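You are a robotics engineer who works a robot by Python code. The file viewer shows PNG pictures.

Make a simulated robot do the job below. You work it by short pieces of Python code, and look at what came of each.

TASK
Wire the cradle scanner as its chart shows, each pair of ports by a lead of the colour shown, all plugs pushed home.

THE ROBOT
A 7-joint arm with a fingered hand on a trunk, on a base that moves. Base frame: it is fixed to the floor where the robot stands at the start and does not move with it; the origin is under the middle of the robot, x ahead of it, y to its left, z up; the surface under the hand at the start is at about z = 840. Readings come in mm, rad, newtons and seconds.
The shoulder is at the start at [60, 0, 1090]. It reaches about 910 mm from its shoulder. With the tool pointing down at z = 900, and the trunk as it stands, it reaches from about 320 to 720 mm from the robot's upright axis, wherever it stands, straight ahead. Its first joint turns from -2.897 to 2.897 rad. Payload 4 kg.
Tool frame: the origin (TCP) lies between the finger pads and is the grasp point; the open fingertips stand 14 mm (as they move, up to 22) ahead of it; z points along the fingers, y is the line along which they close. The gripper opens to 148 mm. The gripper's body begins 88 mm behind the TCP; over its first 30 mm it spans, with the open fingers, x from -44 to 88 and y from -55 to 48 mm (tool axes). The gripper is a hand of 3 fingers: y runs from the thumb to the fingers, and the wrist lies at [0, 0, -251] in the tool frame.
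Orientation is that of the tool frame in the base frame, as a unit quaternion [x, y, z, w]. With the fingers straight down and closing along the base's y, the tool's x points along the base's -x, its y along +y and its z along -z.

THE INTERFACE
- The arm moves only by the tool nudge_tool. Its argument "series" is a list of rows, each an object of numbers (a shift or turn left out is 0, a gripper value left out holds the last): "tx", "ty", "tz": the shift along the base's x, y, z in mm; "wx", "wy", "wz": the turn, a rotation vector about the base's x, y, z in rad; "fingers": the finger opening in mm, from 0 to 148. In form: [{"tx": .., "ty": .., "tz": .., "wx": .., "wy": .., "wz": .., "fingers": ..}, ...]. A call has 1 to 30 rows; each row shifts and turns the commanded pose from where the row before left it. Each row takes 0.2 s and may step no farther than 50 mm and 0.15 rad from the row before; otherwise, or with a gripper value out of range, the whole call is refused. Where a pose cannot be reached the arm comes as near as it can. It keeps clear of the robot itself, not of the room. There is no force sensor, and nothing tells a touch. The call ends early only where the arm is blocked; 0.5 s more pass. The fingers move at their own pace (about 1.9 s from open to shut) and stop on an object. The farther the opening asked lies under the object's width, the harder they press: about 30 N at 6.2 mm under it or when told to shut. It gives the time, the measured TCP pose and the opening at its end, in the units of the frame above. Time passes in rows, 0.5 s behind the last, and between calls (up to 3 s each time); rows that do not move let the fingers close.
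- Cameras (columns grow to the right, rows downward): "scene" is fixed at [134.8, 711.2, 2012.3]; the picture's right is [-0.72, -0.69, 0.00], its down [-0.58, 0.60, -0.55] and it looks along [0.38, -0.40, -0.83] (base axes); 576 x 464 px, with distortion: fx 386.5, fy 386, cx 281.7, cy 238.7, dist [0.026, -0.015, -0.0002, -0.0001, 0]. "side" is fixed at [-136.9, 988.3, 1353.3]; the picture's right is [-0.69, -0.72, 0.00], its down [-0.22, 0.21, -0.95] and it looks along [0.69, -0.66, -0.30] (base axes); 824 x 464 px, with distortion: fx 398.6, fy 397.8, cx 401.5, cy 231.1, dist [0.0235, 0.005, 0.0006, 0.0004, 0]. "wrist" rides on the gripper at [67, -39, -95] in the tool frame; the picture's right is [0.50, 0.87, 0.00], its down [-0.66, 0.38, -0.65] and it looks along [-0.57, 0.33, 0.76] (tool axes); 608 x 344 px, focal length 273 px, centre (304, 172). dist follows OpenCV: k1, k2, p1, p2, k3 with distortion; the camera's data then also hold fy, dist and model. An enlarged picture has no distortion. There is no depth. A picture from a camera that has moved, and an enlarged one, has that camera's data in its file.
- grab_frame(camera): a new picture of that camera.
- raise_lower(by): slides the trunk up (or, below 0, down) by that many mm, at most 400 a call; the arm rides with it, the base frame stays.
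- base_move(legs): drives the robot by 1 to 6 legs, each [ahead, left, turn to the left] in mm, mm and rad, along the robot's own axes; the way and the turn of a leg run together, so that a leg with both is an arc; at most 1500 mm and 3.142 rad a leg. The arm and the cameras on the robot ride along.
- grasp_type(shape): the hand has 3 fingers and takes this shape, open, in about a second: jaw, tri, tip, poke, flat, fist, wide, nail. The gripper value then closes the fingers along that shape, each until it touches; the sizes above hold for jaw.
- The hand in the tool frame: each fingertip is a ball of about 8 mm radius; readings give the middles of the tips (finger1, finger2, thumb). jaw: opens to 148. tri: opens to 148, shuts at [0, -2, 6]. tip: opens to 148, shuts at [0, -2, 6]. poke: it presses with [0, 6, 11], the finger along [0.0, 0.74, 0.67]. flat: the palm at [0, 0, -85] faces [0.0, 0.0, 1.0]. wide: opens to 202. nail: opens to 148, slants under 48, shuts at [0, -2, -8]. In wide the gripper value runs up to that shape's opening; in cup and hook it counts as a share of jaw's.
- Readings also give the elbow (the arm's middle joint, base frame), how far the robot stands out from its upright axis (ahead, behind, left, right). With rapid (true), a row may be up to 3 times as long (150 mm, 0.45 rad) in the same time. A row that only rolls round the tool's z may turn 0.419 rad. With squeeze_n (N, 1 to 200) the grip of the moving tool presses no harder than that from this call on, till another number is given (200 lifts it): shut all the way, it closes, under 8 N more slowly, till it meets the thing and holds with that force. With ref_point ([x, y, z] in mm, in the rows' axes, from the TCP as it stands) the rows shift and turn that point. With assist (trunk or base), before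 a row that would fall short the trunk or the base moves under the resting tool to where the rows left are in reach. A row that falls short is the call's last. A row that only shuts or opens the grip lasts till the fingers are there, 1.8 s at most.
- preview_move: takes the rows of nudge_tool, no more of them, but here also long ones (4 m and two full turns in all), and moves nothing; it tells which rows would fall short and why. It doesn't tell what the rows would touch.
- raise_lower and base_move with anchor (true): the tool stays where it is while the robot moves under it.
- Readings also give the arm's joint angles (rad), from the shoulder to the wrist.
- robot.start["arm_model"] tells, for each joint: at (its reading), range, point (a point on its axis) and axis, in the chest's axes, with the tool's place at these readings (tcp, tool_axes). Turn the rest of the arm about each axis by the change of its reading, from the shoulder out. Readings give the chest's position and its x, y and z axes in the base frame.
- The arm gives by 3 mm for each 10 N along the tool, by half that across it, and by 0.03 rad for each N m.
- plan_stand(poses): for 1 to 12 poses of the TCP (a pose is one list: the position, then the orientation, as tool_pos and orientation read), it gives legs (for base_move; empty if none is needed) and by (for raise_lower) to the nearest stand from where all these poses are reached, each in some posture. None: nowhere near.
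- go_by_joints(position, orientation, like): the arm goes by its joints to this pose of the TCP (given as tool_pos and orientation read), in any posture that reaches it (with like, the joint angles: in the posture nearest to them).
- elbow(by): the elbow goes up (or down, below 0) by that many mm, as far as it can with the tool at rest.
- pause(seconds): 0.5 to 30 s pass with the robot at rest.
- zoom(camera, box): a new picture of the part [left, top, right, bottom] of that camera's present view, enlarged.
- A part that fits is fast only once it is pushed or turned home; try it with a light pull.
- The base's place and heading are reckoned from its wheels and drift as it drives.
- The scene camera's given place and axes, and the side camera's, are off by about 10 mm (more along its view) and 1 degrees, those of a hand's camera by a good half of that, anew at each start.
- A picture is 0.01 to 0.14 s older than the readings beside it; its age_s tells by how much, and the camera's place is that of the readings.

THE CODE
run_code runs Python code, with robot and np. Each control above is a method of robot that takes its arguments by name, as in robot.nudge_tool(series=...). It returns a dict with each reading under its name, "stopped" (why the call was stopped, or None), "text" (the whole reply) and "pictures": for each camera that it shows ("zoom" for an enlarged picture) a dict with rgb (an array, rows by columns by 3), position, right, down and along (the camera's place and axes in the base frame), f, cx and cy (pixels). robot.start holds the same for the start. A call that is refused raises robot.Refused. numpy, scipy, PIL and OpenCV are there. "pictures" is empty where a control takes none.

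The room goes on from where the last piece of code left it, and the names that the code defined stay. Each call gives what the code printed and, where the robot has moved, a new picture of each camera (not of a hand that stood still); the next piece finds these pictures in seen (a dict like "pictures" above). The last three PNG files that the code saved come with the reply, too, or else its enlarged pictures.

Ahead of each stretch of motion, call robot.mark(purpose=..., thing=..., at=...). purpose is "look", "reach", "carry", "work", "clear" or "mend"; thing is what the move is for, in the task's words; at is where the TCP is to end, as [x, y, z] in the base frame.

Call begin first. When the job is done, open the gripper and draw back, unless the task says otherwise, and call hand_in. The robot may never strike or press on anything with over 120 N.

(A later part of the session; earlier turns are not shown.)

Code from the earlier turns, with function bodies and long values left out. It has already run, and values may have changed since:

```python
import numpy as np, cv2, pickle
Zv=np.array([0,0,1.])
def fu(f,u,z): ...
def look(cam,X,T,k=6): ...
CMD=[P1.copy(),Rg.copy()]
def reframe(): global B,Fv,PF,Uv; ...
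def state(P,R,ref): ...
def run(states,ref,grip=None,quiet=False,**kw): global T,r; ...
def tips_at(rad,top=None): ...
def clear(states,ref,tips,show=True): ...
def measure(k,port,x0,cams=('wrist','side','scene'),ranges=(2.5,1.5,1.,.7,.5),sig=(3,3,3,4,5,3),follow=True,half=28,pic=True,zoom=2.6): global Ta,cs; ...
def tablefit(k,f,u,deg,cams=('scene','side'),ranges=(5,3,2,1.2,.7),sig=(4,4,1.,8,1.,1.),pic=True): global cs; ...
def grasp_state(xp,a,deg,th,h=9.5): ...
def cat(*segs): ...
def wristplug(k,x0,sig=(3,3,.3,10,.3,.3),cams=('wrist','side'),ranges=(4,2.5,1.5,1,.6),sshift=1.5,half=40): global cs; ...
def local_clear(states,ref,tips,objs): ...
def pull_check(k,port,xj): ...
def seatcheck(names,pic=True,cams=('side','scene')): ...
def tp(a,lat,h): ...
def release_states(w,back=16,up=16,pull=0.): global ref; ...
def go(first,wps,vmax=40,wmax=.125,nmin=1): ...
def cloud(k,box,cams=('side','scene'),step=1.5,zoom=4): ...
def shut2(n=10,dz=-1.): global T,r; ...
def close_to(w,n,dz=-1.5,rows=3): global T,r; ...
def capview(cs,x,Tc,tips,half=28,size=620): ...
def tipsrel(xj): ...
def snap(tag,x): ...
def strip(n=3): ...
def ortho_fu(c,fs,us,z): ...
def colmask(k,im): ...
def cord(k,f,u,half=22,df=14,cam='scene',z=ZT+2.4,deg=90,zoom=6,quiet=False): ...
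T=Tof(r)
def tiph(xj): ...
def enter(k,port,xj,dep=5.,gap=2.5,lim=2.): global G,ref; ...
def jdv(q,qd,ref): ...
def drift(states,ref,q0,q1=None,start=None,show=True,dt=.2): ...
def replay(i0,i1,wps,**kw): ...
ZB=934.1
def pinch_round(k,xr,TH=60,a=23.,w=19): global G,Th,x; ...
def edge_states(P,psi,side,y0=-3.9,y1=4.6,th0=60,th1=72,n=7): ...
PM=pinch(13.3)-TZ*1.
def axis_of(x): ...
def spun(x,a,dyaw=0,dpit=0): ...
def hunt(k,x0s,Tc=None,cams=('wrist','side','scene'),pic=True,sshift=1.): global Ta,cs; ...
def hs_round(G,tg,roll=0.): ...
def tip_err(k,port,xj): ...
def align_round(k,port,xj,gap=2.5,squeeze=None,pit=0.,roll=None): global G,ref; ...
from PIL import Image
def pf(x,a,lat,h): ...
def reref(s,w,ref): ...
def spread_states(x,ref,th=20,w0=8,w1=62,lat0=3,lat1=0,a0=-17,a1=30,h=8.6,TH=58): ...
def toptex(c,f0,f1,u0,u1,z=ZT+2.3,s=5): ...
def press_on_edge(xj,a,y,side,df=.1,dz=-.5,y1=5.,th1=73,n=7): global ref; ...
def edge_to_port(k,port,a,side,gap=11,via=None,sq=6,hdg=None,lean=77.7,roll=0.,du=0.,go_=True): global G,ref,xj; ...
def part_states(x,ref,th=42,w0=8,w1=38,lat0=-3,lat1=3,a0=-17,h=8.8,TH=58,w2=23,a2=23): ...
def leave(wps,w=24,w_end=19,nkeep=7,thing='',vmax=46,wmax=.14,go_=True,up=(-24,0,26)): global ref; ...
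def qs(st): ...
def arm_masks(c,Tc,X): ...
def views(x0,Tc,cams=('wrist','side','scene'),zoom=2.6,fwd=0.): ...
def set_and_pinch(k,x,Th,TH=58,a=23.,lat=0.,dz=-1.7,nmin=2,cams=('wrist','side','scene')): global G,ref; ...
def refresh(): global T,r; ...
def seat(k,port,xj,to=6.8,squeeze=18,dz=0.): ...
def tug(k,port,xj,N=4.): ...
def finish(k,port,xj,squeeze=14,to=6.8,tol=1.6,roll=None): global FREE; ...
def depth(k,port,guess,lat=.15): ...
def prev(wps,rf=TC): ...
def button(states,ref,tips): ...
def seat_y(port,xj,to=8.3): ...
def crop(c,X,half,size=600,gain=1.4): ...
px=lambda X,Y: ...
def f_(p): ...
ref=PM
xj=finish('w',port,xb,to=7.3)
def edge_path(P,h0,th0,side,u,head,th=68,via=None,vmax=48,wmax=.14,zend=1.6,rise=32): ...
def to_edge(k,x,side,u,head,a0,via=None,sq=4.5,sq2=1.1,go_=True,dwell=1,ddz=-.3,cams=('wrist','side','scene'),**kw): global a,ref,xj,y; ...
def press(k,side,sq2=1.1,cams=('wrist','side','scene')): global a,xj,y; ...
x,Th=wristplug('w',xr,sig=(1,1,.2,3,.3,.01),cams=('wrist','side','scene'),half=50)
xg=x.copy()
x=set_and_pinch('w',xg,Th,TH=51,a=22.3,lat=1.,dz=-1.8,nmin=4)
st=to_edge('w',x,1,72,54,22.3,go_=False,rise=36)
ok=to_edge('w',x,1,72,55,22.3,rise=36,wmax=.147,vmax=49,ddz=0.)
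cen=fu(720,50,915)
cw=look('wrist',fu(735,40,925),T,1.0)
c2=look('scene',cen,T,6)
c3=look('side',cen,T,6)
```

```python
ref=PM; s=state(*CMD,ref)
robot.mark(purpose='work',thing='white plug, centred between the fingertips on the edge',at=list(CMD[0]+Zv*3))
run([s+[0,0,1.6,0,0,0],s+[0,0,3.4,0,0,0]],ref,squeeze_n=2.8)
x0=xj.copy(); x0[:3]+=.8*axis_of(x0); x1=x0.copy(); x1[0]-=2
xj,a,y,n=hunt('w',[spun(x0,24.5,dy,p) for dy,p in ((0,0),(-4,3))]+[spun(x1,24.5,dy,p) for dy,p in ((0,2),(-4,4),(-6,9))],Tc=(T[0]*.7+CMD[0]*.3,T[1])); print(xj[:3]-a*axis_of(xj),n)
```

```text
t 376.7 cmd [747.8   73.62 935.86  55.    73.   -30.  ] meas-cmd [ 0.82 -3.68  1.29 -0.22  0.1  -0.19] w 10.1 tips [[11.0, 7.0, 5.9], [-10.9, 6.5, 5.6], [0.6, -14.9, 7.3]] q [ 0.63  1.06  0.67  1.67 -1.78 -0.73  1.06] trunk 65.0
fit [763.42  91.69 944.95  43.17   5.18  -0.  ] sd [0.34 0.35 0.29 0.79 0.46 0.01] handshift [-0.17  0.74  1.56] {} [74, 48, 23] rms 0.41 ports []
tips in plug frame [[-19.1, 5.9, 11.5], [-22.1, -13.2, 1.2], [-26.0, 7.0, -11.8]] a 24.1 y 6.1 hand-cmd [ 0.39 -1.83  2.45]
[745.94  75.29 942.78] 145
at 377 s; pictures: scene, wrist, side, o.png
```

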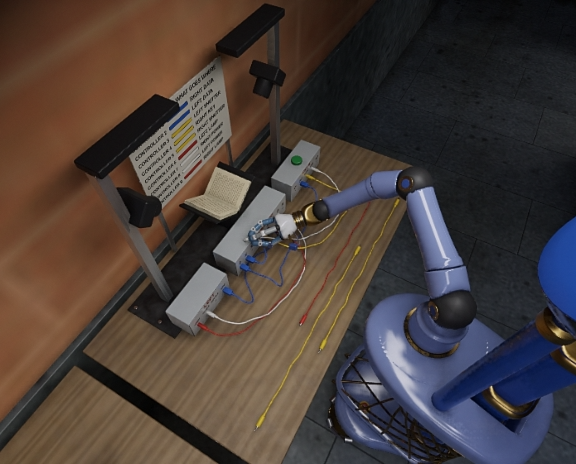

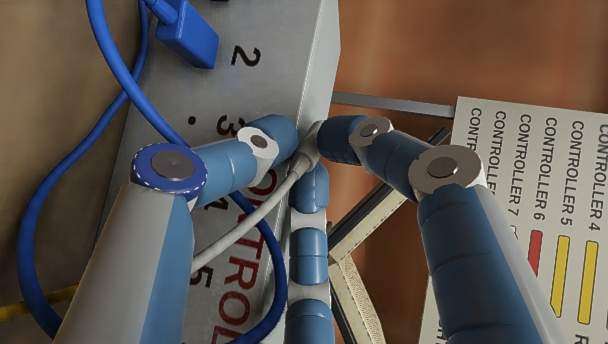

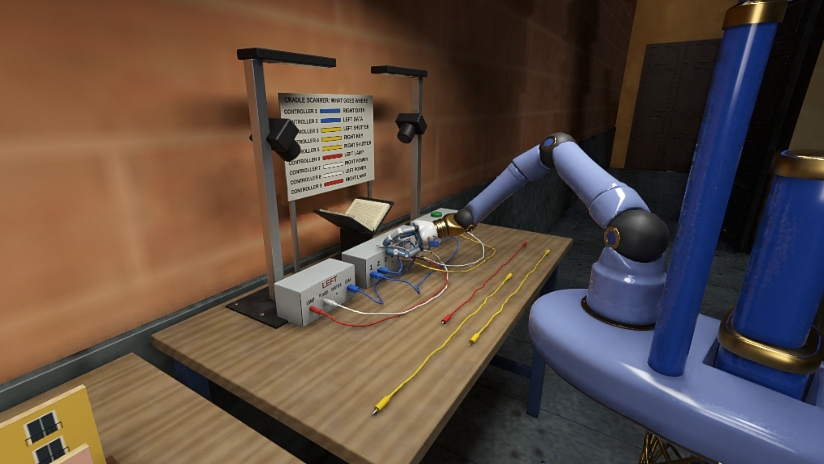

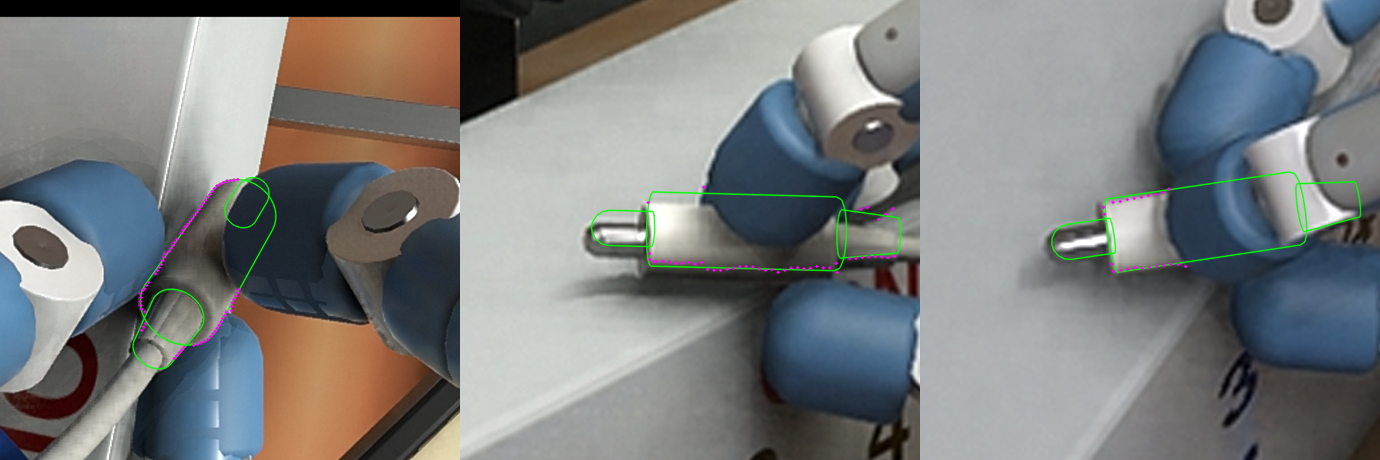

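```python
import inspect
import os,glob,re
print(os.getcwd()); fs=sorted(glob.glob('lib*.py'),key=lambda s:int(re.findall(r'\d+',s)[0])); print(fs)
def getsrc(name):
    out=None
    for f_ in fs:
        t_=open(f_).read()
        m_=re.search(r'^def '+name+r'\(.*?(?=^\S|\Z)',t_[0:],flags=re.S|re.M)
        ms=[m for m in re.finditer(r'^def '+name+r'\(.*\n(?:(?:[ \t].*)?\n)*',t_,flags=re.M)]
        if ms: out=(f_,ms[-1].group(0))
    return out
for n_ in ['edge_to_port','finish','to_edge','press','seat','seat_y','tug','align_round']:
    o_=getsrc(n_); print('#',o_[0] if o_ else None); print(o_[1] if o_ else None)
```

```text
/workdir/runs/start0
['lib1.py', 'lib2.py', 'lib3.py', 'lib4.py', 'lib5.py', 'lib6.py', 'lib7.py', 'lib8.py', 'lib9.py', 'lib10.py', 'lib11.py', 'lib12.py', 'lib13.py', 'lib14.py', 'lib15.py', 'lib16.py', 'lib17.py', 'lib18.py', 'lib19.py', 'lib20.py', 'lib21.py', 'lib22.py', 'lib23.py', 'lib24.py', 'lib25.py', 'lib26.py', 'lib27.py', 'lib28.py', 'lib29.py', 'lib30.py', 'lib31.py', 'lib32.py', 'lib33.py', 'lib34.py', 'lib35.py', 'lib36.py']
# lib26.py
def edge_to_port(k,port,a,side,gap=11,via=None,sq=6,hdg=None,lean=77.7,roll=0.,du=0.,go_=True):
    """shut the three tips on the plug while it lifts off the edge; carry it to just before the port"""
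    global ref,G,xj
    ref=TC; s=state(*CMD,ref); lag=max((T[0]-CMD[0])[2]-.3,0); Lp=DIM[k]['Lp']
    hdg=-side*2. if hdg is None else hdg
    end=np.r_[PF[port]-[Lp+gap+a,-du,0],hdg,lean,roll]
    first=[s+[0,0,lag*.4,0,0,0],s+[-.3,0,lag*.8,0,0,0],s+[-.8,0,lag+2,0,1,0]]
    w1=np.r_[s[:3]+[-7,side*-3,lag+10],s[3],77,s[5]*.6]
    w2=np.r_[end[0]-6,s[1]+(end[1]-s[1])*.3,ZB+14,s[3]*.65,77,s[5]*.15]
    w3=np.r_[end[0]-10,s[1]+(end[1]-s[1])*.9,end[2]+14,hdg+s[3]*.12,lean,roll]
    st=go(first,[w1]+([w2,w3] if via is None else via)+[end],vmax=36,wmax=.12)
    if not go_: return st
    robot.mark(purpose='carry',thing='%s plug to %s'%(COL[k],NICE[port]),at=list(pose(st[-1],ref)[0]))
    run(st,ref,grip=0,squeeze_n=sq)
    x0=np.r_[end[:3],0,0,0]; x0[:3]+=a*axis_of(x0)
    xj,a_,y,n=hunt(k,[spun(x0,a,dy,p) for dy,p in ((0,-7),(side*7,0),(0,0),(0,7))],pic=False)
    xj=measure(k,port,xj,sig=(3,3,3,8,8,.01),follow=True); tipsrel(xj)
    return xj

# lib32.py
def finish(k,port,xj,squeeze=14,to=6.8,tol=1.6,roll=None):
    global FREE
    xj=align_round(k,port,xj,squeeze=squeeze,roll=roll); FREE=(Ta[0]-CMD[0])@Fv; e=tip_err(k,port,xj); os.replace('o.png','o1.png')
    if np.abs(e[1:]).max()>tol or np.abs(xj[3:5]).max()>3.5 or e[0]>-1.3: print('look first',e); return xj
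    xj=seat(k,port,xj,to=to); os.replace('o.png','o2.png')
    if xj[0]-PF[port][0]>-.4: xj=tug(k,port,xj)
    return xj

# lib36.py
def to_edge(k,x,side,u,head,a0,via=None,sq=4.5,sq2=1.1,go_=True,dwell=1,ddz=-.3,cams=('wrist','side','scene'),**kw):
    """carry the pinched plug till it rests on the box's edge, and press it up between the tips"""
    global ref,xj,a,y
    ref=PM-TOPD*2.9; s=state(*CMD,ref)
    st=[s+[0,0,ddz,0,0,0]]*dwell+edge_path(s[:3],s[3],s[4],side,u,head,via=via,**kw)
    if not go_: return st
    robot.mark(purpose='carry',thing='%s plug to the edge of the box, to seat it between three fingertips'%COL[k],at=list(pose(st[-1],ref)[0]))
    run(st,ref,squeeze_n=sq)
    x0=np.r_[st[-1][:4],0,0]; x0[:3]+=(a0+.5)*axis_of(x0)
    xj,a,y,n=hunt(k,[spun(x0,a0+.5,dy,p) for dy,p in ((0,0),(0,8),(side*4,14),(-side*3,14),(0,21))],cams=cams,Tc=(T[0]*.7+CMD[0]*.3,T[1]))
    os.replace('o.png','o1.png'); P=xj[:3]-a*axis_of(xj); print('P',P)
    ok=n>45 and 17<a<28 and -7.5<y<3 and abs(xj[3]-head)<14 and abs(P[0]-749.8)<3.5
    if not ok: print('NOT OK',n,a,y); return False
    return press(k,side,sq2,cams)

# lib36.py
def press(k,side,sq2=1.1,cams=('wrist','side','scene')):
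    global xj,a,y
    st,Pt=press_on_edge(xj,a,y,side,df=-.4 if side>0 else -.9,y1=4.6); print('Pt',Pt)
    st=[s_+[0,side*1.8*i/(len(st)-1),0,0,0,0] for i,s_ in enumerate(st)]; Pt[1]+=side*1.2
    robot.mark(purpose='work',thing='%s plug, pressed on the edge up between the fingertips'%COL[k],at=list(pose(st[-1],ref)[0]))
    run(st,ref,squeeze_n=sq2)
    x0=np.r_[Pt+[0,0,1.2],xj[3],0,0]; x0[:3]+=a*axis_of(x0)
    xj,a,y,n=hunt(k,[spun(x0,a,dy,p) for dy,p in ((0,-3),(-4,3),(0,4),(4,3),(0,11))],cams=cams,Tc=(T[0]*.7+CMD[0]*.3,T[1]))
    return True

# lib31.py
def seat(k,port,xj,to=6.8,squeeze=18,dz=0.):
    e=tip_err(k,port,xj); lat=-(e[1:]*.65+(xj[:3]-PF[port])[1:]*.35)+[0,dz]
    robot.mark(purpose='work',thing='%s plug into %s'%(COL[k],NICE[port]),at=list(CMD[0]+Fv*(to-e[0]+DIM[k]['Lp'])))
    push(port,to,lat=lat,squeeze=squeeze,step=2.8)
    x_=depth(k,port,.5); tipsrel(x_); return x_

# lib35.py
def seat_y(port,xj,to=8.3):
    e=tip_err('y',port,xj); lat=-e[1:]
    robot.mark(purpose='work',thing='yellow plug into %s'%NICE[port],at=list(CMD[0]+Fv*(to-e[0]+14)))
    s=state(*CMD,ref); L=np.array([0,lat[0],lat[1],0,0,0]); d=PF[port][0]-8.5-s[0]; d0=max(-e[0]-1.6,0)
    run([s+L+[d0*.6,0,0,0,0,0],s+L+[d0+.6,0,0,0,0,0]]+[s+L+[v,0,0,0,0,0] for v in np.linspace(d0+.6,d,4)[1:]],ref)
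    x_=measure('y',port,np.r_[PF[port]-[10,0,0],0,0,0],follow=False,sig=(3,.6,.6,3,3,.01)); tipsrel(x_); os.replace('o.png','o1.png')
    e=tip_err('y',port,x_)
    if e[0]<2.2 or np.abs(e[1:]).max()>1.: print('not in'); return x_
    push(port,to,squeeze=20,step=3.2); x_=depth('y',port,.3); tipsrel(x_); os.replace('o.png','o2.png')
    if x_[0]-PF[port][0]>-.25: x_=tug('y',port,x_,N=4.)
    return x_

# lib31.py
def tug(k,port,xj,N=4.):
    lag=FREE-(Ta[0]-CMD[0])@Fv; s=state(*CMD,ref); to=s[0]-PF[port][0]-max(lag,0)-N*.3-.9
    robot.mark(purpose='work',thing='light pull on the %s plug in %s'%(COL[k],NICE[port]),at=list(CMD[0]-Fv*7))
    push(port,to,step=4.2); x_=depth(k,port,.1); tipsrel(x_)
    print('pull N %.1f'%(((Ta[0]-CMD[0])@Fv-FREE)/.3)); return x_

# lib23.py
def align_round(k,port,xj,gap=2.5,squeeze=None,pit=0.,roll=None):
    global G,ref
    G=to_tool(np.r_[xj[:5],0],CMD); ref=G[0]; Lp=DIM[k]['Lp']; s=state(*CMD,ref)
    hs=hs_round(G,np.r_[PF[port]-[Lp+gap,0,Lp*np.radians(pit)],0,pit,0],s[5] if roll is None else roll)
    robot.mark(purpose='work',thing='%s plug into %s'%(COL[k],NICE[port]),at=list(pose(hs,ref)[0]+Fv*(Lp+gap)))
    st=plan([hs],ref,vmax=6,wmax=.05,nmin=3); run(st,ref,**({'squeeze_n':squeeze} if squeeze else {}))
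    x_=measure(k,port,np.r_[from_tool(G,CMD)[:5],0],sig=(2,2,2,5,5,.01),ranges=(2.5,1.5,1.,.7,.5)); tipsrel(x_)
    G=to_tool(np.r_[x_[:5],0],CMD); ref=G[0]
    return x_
at 377 s; pictures: none, as the robot has not moved
```

```python
for n_ in ['survey','clear','qs','leave','go','plan','run','show','crop','look','seatcheck','set_and_pinch','edge_path','press_on_edge','grasp_state','hunt','tablefit','wristplug','part_states','spread_states','local_clear','button']:
    o_=getsrc(n_); print('#',o_[0] if o_ else None); print(o_[1] if o_ else None)
port='C7'
st=edge_to_port('w','C7',24.3,1,hdg=-1,sq=8,lean=76,go_=False)
print(np.array(st)); print(qs(st))
```

```text
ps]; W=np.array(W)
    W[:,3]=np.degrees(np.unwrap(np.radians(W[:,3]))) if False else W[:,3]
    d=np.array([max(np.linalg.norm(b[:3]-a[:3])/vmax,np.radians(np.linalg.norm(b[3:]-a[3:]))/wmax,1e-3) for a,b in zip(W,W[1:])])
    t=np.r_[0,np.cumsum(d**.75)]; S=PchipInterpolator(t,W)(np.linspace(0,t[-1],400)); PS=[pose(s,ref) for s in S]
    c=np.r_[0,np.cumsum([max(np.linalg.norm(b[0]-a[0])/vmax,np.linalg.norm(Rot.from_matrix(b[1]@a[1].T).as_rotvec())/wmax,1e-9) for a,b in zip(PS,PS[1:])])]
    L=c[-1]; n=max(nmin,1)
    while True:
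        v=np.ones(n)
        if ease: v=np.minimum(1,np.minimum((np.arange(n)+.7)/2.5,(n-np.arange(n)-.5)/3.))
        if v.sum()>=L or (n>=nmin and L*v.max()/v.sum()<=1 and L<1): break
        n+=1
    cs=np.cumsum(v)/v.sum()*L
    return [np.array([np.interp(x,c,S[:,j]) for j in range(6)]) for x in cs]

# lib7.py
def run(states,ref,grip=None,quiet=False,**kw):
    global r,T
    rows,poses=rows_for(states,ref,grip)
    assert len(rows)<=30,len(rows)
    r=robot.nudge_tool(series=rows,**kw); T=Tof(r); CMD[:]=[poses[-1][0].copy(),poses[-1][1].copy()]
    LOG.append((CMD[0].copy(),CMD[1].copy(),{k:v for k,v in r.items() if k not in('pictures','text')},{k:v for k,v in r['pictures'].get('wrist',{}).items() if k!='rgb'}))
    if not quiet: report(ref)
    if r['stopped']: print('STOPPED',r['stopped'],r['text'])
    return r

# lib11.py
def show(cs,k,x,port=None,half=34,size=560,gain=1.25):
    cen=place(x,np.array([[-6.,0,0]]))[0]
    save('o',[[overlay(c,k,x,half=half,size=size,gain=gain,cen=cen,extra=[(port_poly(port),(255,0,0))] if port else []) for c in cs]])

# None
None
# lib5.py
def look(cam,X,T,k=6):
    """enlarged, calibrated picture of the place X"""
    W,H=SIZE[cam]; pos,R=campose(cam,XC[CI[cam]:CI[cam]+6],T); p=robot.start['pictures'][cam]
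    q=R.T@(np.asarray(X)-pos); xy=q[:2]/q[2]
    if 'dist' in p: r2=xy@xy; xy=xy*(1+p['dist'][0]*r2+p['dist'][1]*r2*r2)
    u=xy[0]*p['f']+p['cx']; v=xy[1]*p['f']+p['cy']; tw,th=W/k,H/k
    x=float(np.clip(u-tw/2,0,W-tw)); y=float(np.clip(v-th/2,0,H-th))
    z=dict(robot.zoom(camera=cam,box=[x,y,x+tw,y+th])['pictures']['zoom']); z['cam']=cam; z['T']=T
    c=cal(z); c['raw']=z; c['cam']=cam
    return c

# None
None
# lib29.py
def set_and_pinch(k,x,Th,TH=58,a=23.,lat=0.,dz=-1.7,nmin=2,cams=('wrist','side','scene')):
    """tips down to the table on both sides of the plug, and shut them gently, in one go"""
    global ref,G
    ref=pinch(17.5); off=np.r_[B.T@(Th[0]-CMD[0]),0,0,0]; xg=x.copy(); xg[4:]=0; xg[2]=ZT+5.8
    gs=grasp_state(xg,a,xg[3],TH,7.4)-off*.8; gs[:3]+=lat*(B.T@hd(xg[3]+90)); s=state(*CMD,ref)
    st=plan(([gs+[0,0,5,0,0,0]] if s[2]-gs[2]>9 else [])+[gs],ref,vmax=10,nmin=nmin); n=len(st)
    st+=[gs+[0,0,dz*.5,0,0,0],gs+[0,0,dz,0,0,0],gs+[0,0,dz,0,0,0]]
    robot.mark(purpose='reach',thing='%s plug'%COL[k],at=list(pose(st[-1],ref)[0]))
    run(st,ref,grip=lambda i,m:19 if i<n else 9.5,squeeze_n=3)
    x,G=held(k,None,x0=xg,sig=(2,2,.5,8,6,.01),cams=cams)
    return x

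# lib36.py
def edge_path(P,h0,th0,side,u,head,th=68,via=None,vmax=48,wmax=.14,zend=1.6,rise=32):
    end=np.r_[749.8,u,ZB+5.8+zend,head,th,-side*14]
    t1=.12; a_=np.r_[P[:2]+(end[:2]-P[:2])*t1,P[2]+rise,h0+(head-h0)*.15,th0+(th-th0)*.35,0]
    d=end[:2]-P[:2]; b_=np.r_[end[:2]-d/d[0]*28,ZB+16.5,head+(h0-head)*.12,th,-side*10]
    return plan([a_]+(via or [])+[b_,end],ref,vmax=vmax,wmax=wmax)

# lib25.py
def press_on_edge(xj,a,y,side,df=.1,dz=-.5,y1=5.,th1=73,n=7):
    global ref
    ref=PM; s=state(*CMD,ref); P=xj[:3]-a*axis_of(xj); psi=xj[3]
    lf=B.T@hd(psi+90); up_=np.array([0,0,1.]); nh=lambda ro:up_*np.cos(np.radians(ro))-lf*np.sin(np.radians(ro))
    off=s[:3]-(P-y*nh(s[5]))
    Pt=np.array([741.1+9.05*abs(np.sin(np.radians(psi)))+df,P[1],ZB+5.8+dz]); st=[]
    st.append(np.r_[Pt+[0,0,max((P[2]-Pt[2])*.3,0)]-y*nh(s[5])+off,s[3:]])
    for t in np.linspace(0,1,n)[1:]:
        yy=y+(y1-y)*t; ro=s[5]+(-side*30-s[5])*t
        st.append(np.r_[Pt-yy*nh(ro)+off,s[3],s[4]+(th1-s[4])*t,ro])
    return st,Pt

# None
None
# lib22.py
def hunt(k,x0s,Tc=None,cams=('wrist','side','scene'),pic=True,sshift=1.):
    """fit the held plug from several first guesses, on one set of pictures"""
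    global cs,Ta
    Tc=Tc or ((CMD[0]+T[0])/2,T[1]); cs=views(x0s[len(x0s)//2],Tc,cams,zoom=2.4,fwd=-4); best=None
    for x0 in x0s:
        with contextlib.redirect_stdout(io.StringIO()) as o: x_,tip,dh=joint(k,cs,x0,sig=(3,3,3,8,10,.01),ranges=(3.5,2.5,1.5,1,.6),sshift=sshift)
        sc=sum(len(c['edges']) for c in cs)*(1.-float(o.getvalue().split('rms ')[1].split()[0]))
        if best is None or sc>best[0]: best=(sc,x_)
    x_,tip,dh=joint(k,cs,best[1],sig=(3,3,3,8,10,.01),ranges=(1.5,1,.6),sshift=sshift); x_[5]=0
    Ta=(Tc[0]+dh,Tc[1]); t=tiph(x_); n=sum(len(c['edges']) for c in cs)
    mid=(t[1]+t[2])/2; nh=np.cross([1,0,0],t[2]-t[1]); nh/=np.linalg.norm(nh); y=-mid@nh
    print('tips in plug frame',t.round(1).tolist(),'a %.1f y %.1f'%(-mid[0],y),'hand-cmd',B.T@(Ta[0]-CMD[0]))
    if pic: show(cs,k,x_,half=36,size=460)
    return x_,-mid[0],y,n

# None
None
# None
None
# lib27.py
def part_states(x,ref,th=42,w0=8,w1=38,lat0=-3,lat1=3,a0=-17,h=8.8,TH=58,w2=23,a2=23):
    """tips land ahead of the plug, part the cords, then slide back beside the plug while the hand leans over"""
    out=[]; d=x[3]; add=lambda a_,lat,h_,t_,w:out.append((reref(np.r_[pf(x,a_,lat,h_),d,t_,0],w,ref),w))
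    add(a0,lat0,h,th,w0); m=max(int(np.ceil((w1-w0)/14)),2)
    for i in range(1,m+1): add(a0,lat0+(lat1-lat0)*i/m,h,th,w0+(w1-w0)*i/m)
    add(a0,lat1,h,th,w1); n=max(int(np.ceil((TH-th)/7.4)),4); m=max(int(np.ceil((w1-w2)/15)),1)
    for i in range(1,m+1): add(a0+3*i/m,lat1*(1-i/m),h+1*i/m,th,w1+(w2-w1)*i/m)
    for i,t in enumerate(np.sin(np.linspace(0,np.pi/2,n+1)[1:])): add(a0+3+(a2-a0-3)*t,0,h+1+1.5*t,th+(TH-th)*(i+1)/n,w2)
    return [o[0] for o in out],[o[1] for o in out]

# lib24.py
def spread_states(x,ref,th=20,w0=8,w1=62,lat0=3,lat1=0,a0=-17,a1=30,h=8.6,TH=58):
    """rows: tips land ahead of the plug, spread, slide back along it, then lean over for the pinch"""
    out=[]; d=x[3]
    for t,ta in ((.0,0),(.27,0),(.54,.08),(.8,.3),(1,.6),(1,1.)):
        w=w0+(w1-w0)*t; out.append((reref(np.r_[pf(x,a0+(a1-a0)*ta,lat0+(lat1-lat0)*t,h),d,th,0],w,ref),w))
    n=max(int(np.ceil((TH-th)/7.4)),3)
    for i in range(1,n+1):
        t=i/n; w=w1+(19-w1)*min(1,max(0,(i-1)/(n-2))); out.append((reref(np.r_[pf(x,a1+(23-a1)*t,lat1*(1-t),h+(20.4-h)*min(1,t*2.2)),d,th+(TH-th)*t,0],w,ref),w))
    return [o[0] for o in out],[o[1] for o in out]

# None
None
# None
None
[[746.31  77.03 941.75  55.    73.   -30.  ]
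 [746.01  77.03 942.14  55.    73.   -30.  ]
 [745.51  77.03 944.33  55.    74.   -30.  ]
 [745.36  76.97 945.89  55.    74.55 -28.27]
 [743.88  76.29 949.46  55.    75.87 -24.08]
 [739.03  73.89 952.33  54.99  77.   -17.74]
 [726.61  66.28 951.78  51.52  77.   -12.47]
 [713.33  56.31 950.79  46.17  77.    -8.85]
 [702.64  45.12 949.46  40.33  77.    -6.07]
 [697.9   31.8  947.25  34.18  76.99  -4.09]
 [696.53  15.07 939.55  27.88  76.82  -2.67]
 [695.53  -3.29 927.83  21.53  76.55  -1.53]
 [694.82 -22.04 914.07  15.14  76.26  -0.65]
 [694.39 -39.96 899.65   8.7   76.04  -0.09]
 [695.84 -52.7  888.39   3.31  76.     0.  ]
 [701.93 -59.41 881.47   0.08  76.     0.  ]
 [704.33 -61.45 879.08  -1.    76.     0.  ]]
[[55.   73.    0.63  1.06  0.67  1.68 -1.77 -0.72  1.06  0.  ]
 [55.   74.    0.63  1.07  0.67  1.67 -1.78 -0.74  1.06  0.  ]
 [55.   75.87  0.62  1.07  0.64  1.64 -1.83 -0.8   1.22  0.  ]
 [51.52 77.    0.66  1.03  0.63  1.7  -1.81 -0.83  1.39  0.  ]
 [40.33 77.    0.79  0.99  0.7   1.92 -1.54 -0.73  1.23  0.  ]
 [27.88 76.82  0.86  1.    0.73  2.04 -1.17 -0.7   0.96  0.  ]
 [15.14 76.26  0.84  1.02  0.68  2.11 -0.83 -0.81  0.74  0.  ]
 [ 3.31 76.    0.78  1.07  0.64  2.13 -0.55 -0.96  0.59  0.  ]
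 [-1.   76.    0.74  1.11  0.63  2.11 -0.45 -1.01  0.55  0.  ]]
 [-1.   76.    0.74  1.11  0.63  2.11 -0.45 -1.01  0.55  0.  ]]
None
at 377 s; pictures: none, as the robot has not moved
```

```python
for n_ in ['survey','clear','qs','leave']:
    o_=getsrc(n_); print('#',o_[0] if o_ else None); print(o_[1] if o_ else None)
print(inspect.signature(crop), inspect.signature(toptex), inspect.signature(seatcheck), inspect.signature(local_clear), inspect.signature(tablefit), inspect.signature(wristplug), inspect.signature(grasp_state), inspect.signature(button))
c1=look('side',fu(700,60,890),T,k=4); c2=look('scene',fu(650,60,870),T,k=4)
from PIL import Image
Image.fromarray(c1['raw']['rgb']).save('a.png'); Image.fromarray(c2['raw']['rgb']).save('b.png')
w_=robot.grab_frame(camera='wrist')['pictures']['wrist']; Image.fromarray(w_['rgb']).resize((1216,688)).save('c.png')
```

```text
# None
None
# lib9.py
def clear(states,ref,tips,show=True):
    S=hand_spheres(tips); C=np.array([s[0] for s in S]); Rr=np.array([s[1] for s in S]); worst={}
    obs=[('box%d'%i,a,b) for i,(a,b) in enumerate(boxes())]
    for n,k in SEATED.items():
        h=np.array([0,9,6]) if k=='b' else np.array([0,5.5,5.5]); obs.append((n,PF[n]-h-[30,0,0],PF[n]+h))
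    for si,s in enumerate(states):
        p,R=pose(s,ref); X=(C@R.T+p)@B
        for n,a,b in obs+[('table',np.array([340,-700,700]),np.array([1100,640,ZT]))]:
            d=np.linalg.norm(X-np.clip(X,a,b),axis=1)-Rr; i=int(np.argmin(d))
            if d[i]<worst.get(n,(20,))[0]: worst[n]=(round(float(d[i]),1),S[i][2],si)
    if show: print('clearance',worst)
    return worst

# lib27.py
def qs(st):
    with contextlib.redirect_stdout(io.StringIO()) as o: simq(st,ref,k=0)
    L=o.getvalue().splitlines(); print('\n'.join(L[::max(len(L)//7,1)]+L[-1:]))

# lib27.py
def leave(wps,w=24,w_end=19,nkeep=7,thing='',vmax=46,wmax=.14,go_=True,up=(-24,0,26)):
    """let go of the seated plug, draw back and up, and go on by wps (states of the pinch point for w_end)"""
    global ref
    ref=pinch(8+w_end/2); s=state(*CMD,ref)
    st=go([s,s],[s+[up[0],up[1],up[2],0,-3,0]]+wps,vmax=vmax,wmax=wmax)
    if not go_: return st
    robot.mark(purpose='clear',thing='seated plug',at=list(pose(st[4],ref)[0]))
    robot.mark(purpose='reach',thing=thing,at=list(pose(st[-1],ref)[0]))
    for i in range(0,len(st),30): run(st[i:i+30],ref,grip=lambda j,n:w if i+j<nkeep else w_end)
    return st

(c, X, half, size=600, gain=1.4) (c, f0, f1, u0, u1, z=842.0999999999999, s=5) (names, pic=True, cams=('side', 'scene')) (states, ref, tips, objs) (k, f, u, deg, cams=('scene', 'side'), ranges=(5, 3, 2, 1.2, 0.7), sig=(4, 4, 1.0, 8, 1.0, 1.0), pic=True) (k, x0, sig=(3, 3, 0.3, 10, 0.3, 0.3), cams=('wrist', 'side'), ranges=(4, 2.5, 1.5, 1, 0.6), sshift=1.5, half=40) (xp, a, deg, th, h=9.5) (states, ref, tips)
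at 377 s; pictures: a.png, b.png, c.png
```

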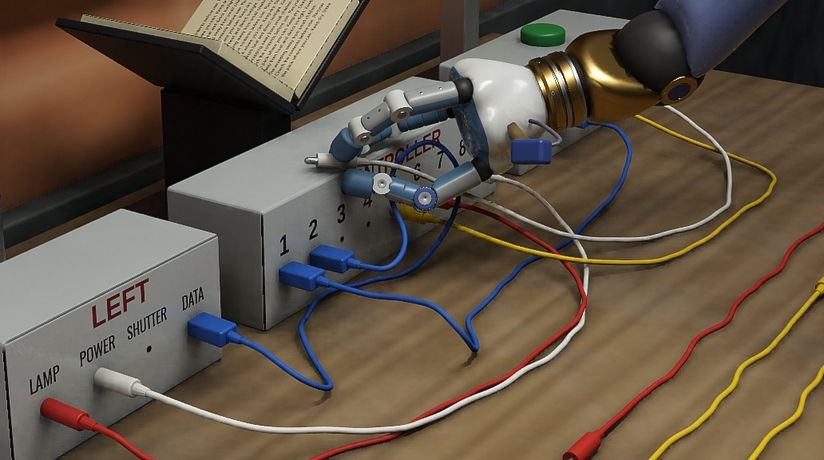

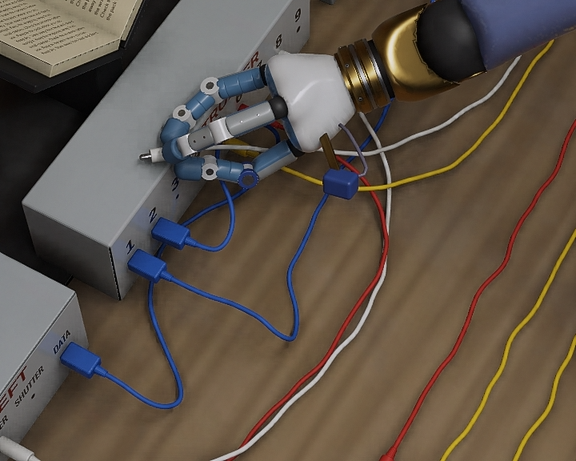

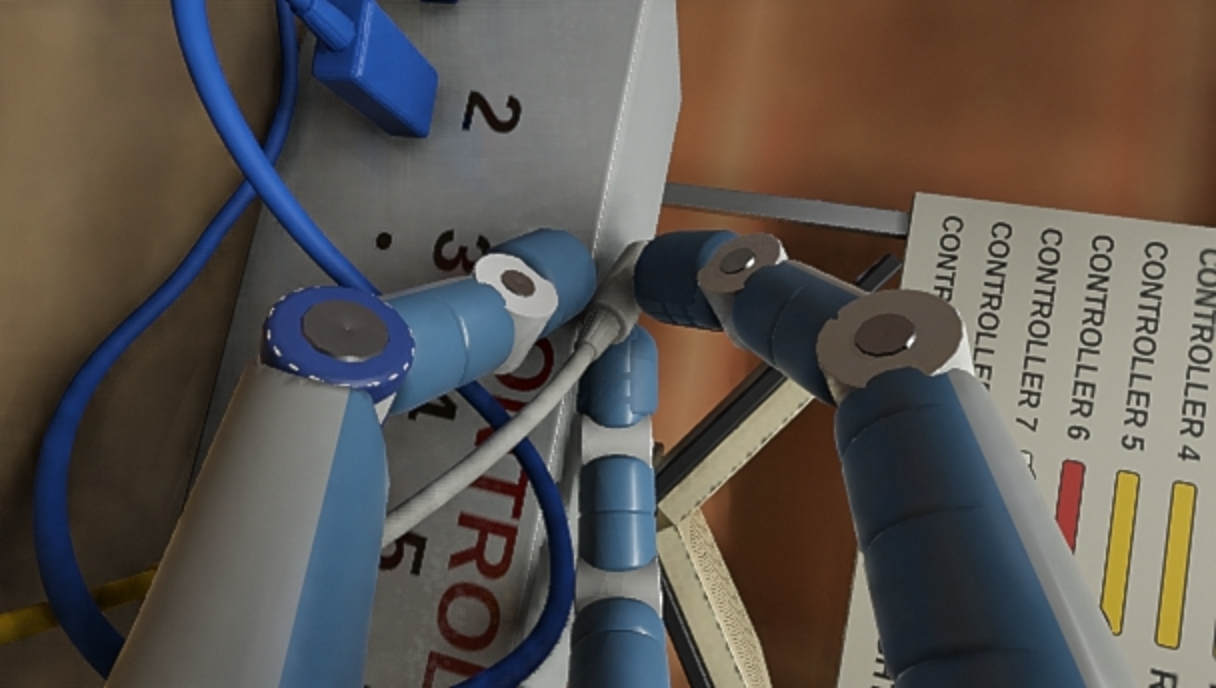

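```python
via=[np.r_[704,32,ZB+17,37,77,-4],np.r_[696,-48,ZB-6,8,76,0]]
st=edge_to_port('w','C7',24.3,1,hdg=-1,sq=8,lean=76,via=via,go_=False)
print(np.array(st)); qs(st); 
clear(st[6:],ref,tips_at(9.5))
```

```text
[[746.31  77.03 941.75  55.    73.   -30.  ]
 [746.01  77.03 942.14  55.    73.   -30.  ]
 [745.51  77.03 944.33  55.    74.   -30.  ]
 [745.35  76.96 945.89  55.    74.57 -28.22]
 [743.72  76.24 949.56  55.    75.94 -23.9 ]
 [738.62  73.62 952.33  54.95  77.   -17.35]
 [727.55  64.57 952.15  51.34  77.   -11.87]
 [716.03  52.65 951.84  45.96  77.    -7.95]
 [706.7   39.17 951.39  39.98  77.    -5.  ]
 [702.28  22.88 950.38  33.58  76.95  -3.17]
 [699.71   3.7  947.54  27.05  76.72  -1.9 ]
 [697.79 -16.06 943.    20.46  76.41  -0.93]
 [696.48 -34.71 936.47  13.84  76.13  -0.25]
 [696.08 -49.46 926.31   7.18  76.     0.  ]
 [699.98 -57.86 901.7    2.06  76.     0.  ]
 [703.22 -60.75 884.76  -0.27  76.     0.  ]
 [704.33 -61.45 879.08  -1.    76.     0.  ]]
[[55.   73.    0.63  1.06  0.67  1.68 -1.77 -0.72  1.06  0.  ]
 [55.   74.    0.63  1.07  0.67  1.67 -1.78 -0.74  1.06  0.  ]
 [55.   75.94  0.62  1.07  0.64  1.64 -1.83 -0.81  1.23  0.  ]
 [51.34 77.    0.66  1.03  0.63  1.7  -1.81 -0.83  1.41  0.  ]
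 [39.98 77.    0.78  0.99  0.69  1.89 -1.56 -0.73  1.28  0.  ]
 [27.05 76.72  0.87  0.97  0.73  2.03 -1.2  -0.7   1.03  0.  ]
 [13.84 76.13  0.86  0.95  0.7   2.12 -0.82 -0.78  0.8   0.  ]
 [ 2.06 76.    0.76  1.03  0.63  2.14 -0.51 -0.96  0.62  0.  ]
 [-1.   76.    0.72  1.09  0.61  2.11 -0.45 -1.02  0.57  0.  ]]
 [-1.   76.    0.72  1.09  0.61  2.11 -0.45 -1.02  0.57  0.  ]]
clearance {'box1': (7.3, 'dist1', 0), 'C6': (18.7, 'tip2', 10), 'C8': (18.0, 'dist1', 10), 'table': (16.1, 'fing2', 10)}
at 377 s; pictures: none, as the robot has not moved
```

```python
xj=edge_to_port('w','C7',24.3,1,hdg=-1,sq=8,lean=76,via=via)
print(xj, tip_err('w','C7',xj))
```

```text
t 380.9 cmd [704.33 -61.45 879.08  -1.    76.     0.  ] meas-cmd [ 1.26 -1.2   1.42  0.39  0.09  0.09] w 9.2 tips [[9.9, 4.4, 4.3], [-8.4, 6.5, 5.3], [0.3, -12.1, 5.7]] q [ 0.71  1.08  0.59  2.1  -0.46 -1.02  0.6 ] trunk 65.0
fit [730.11 -65.9  878.42  -7.86  -4.8    0.  ] sd [0.29 0.29 0.27 0.58 0.53 0.01] handshift [0.63 0.14 1.56] {} [49, 30, 45] rms 0.37 ports []
tips in plug frame [[-24.1, 2.0, 11.6], [-24.1, -9.2, -3.1], [-26.6, 11.1, -5.1]] a 25.3 y 4.0 hand-cmd [ 1.26 -0.48  2.26]
anchor [ 1.26 -0.46  1.23] sd [0.27 0.13 0.07] corr 0.99 3813
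fit [729.93 -65.53 878.59  -6.89  -2.77   0.  ] sd [0.26 0.28 0.25 0.58 0.63 0.01] handshift [ 0.2  -0.23  0.39] {} [50, 28, 42] rms 0.32 ports []
front-port [-19.2   -4.08  -0.49] tip-port [-9.78 -5.22 -0.95] hand-cmd [ 1.46 -0.69  1.62]
tips in plug frame [[-23.2, 1.8, 11.6], [-23.9, -9.3, -3.0], [-26.0, 11.0, -4.9]]
[729.93 -65.53 878.59  -6.89  -2.77   0.  ] [-9.78 -5.22 -0.95]
at 381 s; pictures: scene, wrist, side, o.png
```

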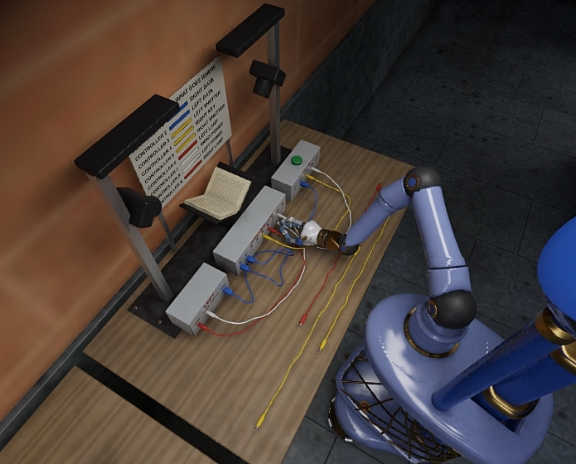

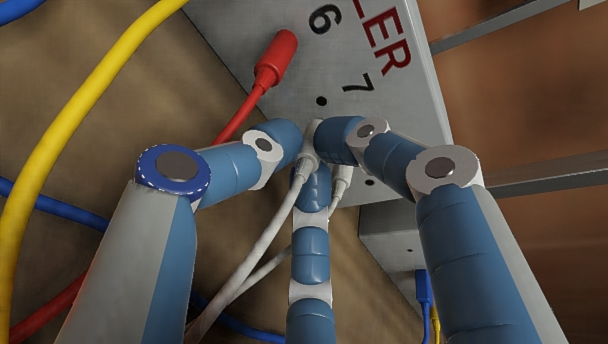

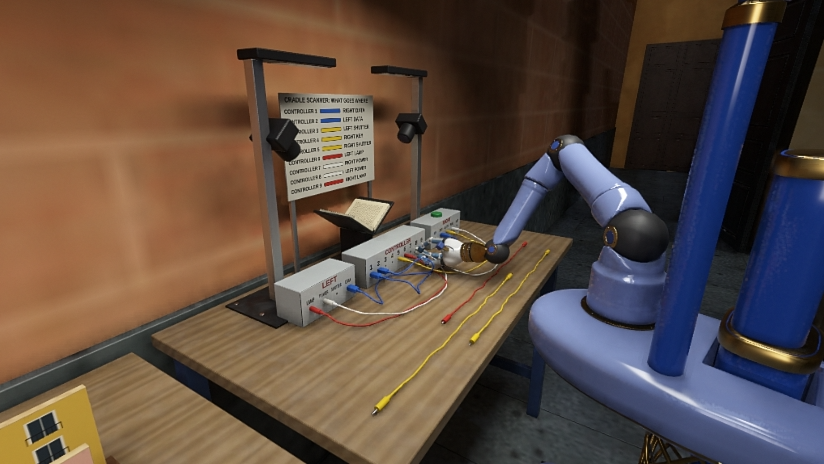

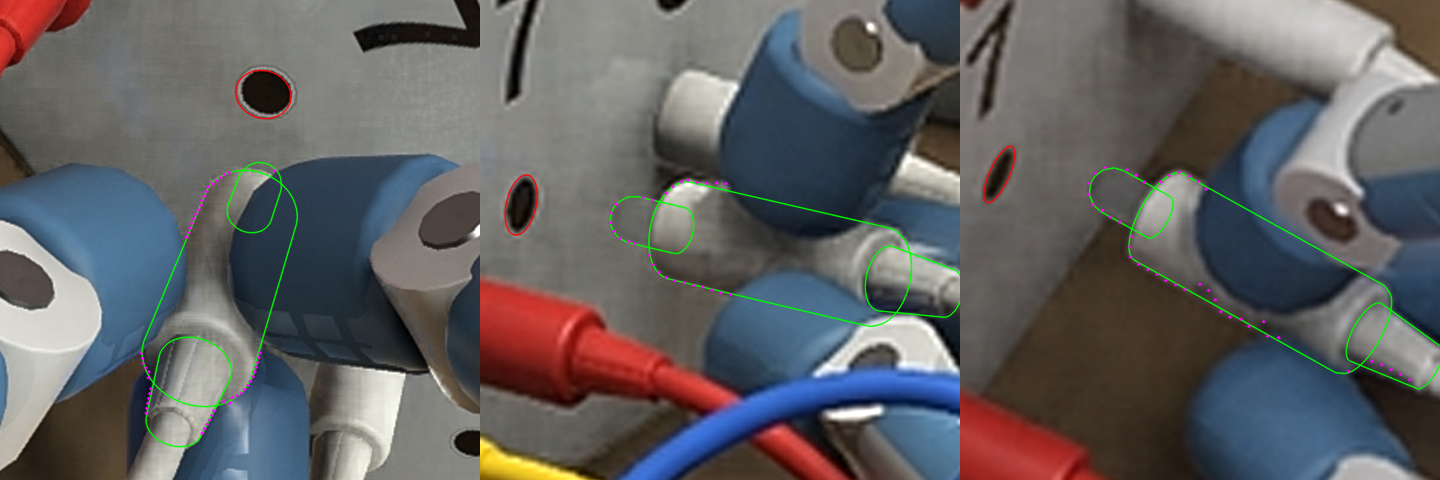

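```python
def two(X,k_=4):
    c1=look('side',X,T,k=k_); c2=look('scene',X,T,k=k_)
    Image.fromarray(c1['raw']['rgb']).save('a.png'); Image.fromarray(c2['raw']['rgb']).resize((864,696)).save('b.png')
    return c1,c2
c1,c2=two(fu(670,0,870),4.5)
```

```text
at 381 s; pictures: a.png, b.png
```

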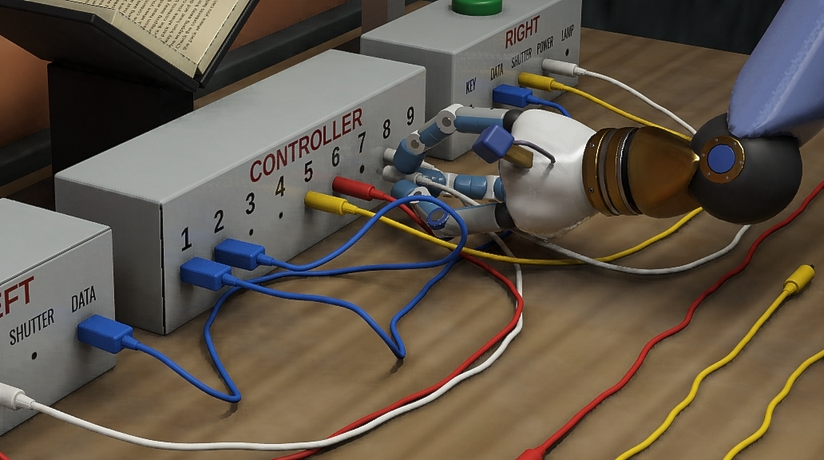

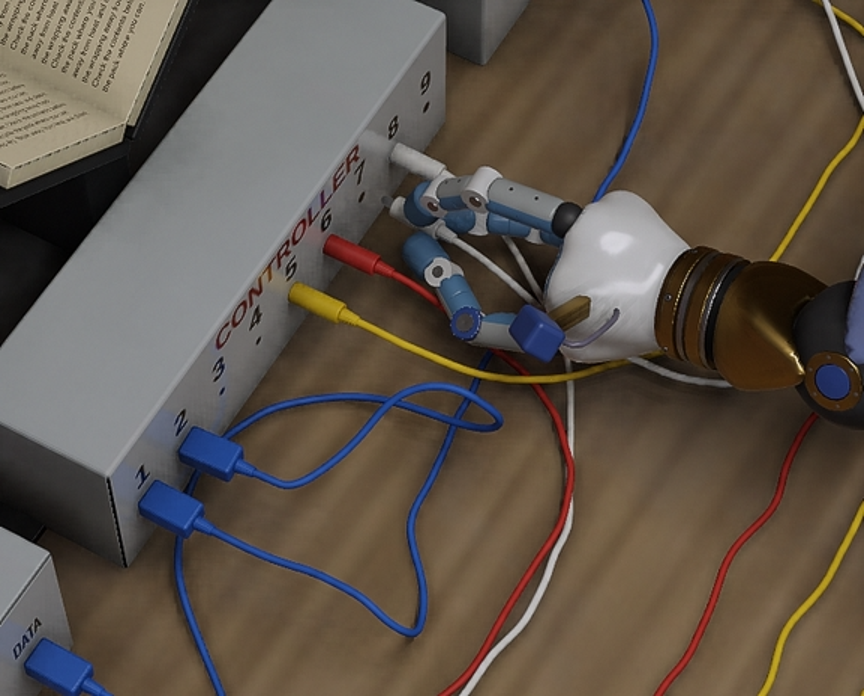

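```python
xj=finish('w','C7',xj,to=7.3); print(xj-np.r_[PF['C7'],0,0,0])
```

```text
t 382.3 cmd [737.13 -61.45 879.08   5.88  78.79   0.  ] meas-cmd [ 1.92 -2.01 -0.04 -0.14 -0.1  -0.11] w 9.3 tips [[9.7, 4.5, 5.3], [-9.0, 6.0, 5.0], [-1.1, -12.5, 5.6]] q [ 0.75  1.12  0.58  2.02 -0.68 -0.96  0.68] trunk 65.0
anchor [ 0.37 -0.36  0.16] sd [0.38 0.15 0.06] corr 0.99 3183
fit [740.62 -63.22 876.26  -0.53  -2.02  -0.  ] sd [0.69 0.35 0.35 0.85 0.91 0.01] handshift [-0.14  0.06 -0.24] {} [38, 25, 30] rms 0.53 ports []
front-port [-8.51 -1.78 -2.82] tip-port [ 0.99 -1.86 -3.16] hand-cmd [ 0.22 -0.3  -0.08]
tips in plug frame [[-27.3, 3.4, 11.4], [-28.9, -7.6, -3.7], [-30.9, 12.3, -6.3]]
look first [ 0.99 -1.86 -3.16]
[-8.51 -1.78 -2.82 -0.53 -2.02 -0.  ]
at 382 s; pictures: scene, wrist, side, o1.png
```

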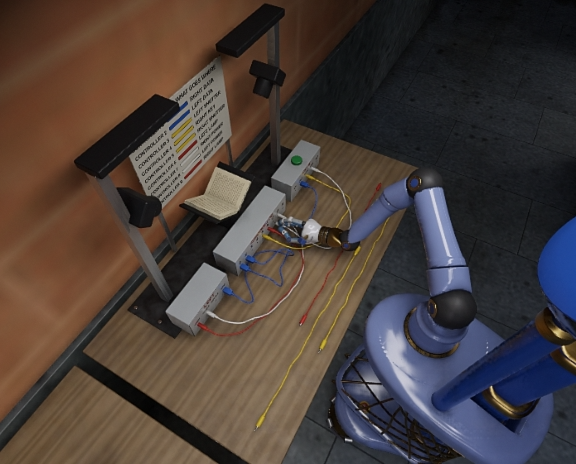

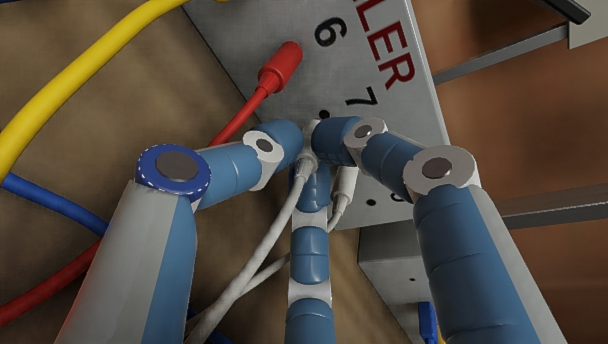

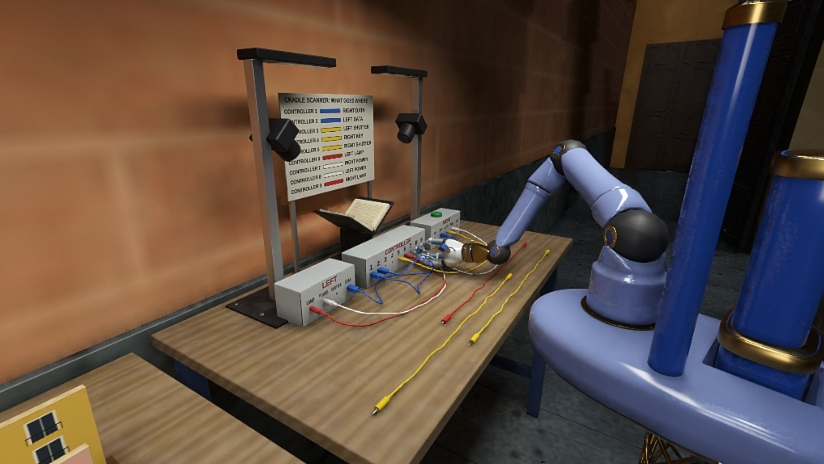

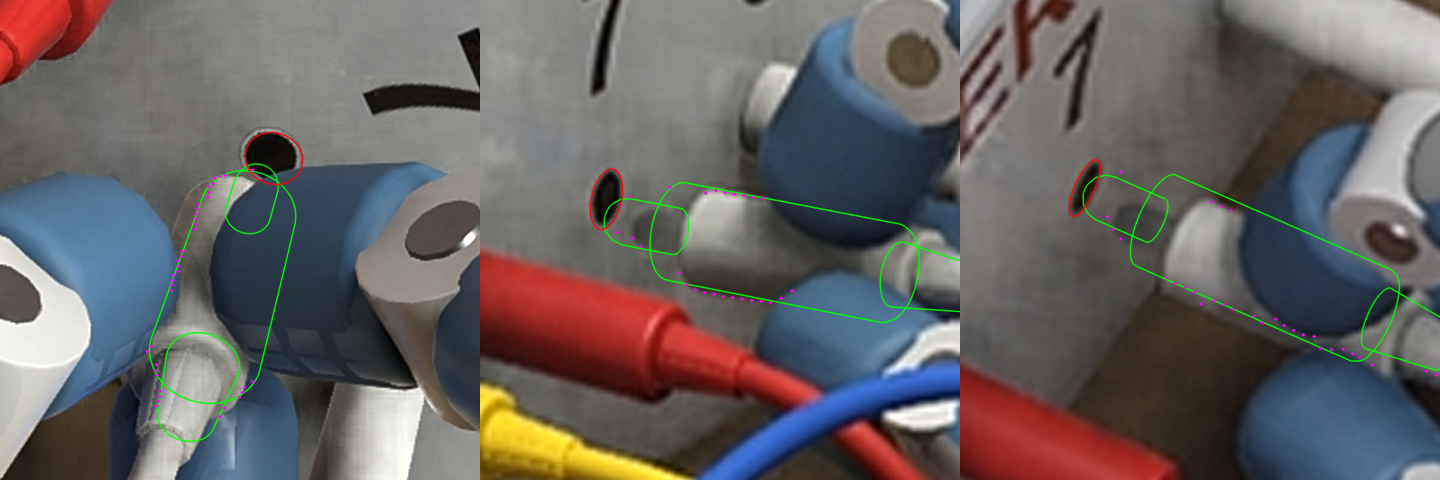

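```python
print(getsrc('measure')[1])
for x0 in ([735.,-62.5,876.5,-1,-2,0],[735.5,-62,876.,0,-3,0]):
    xj=measure('w','C7',np.array(x0,float),sig=(2,2,2,5,5,.01),ranges=(1.5,1.,.7,.5),follow=False); tipsrel(xj)
```

```text
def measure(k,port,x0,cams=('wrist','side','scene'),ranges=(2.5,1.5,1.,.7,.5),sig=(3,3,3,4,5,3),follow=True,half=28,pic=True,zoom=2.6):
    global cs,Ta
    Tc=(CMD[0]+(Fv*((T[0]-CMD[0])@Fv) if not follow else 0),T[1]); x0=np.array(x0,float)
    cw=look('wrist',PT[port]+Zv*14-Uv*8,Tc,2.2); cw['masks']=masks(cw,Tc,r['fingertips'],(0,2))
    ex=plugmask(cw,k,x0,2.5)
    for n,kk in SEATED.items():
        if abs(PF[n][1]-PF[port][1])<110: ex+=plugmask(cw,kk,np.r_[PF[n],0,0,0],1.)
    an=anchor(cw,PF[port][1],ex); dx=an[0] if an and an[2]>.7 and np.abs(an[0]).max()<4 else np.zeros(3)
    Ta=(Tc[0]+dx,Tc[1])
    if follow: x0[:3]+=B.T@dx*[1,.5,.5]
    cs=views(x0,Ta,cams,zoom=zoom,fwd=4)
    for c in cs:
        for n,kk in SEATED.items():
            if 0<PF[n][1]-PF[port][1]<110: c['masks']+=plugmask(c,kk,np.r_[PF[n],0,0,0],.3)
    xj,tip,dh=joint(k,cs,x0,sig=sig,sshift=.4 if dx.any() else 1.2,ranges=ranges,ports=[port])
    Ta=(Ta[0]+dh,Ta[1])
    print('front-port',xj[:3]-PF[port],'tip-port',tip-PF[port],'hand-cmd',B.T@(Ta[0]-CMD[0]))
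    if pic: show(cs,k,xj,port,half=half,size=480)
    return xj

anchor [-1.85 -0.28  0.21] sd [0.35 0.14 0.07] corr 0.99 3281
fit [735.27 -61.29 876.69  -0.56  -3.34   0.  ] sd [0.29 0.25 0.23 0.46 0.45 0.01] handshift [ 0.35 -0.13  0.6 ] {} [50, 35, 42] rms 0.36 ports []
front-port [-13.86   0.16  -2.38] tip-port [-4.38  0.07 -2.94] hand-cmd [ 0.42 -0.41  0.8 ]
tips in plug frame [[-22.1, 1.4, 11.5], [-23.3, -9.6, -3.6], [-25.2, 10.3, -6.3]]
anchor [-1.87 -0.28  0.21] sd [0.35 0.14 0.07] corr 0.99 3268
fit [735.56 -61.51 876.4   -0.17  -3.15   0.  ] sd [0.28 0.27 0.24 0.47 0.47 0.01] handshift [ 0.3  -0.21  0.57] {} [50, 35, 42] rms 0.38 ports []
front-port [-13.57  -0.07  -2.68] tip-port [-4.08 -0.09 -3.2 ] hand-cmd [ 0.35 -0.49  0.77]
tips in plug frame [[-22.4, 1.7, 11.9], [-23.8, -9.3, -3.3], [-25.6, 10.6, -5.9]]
at 382 s; pictures: o.png
```

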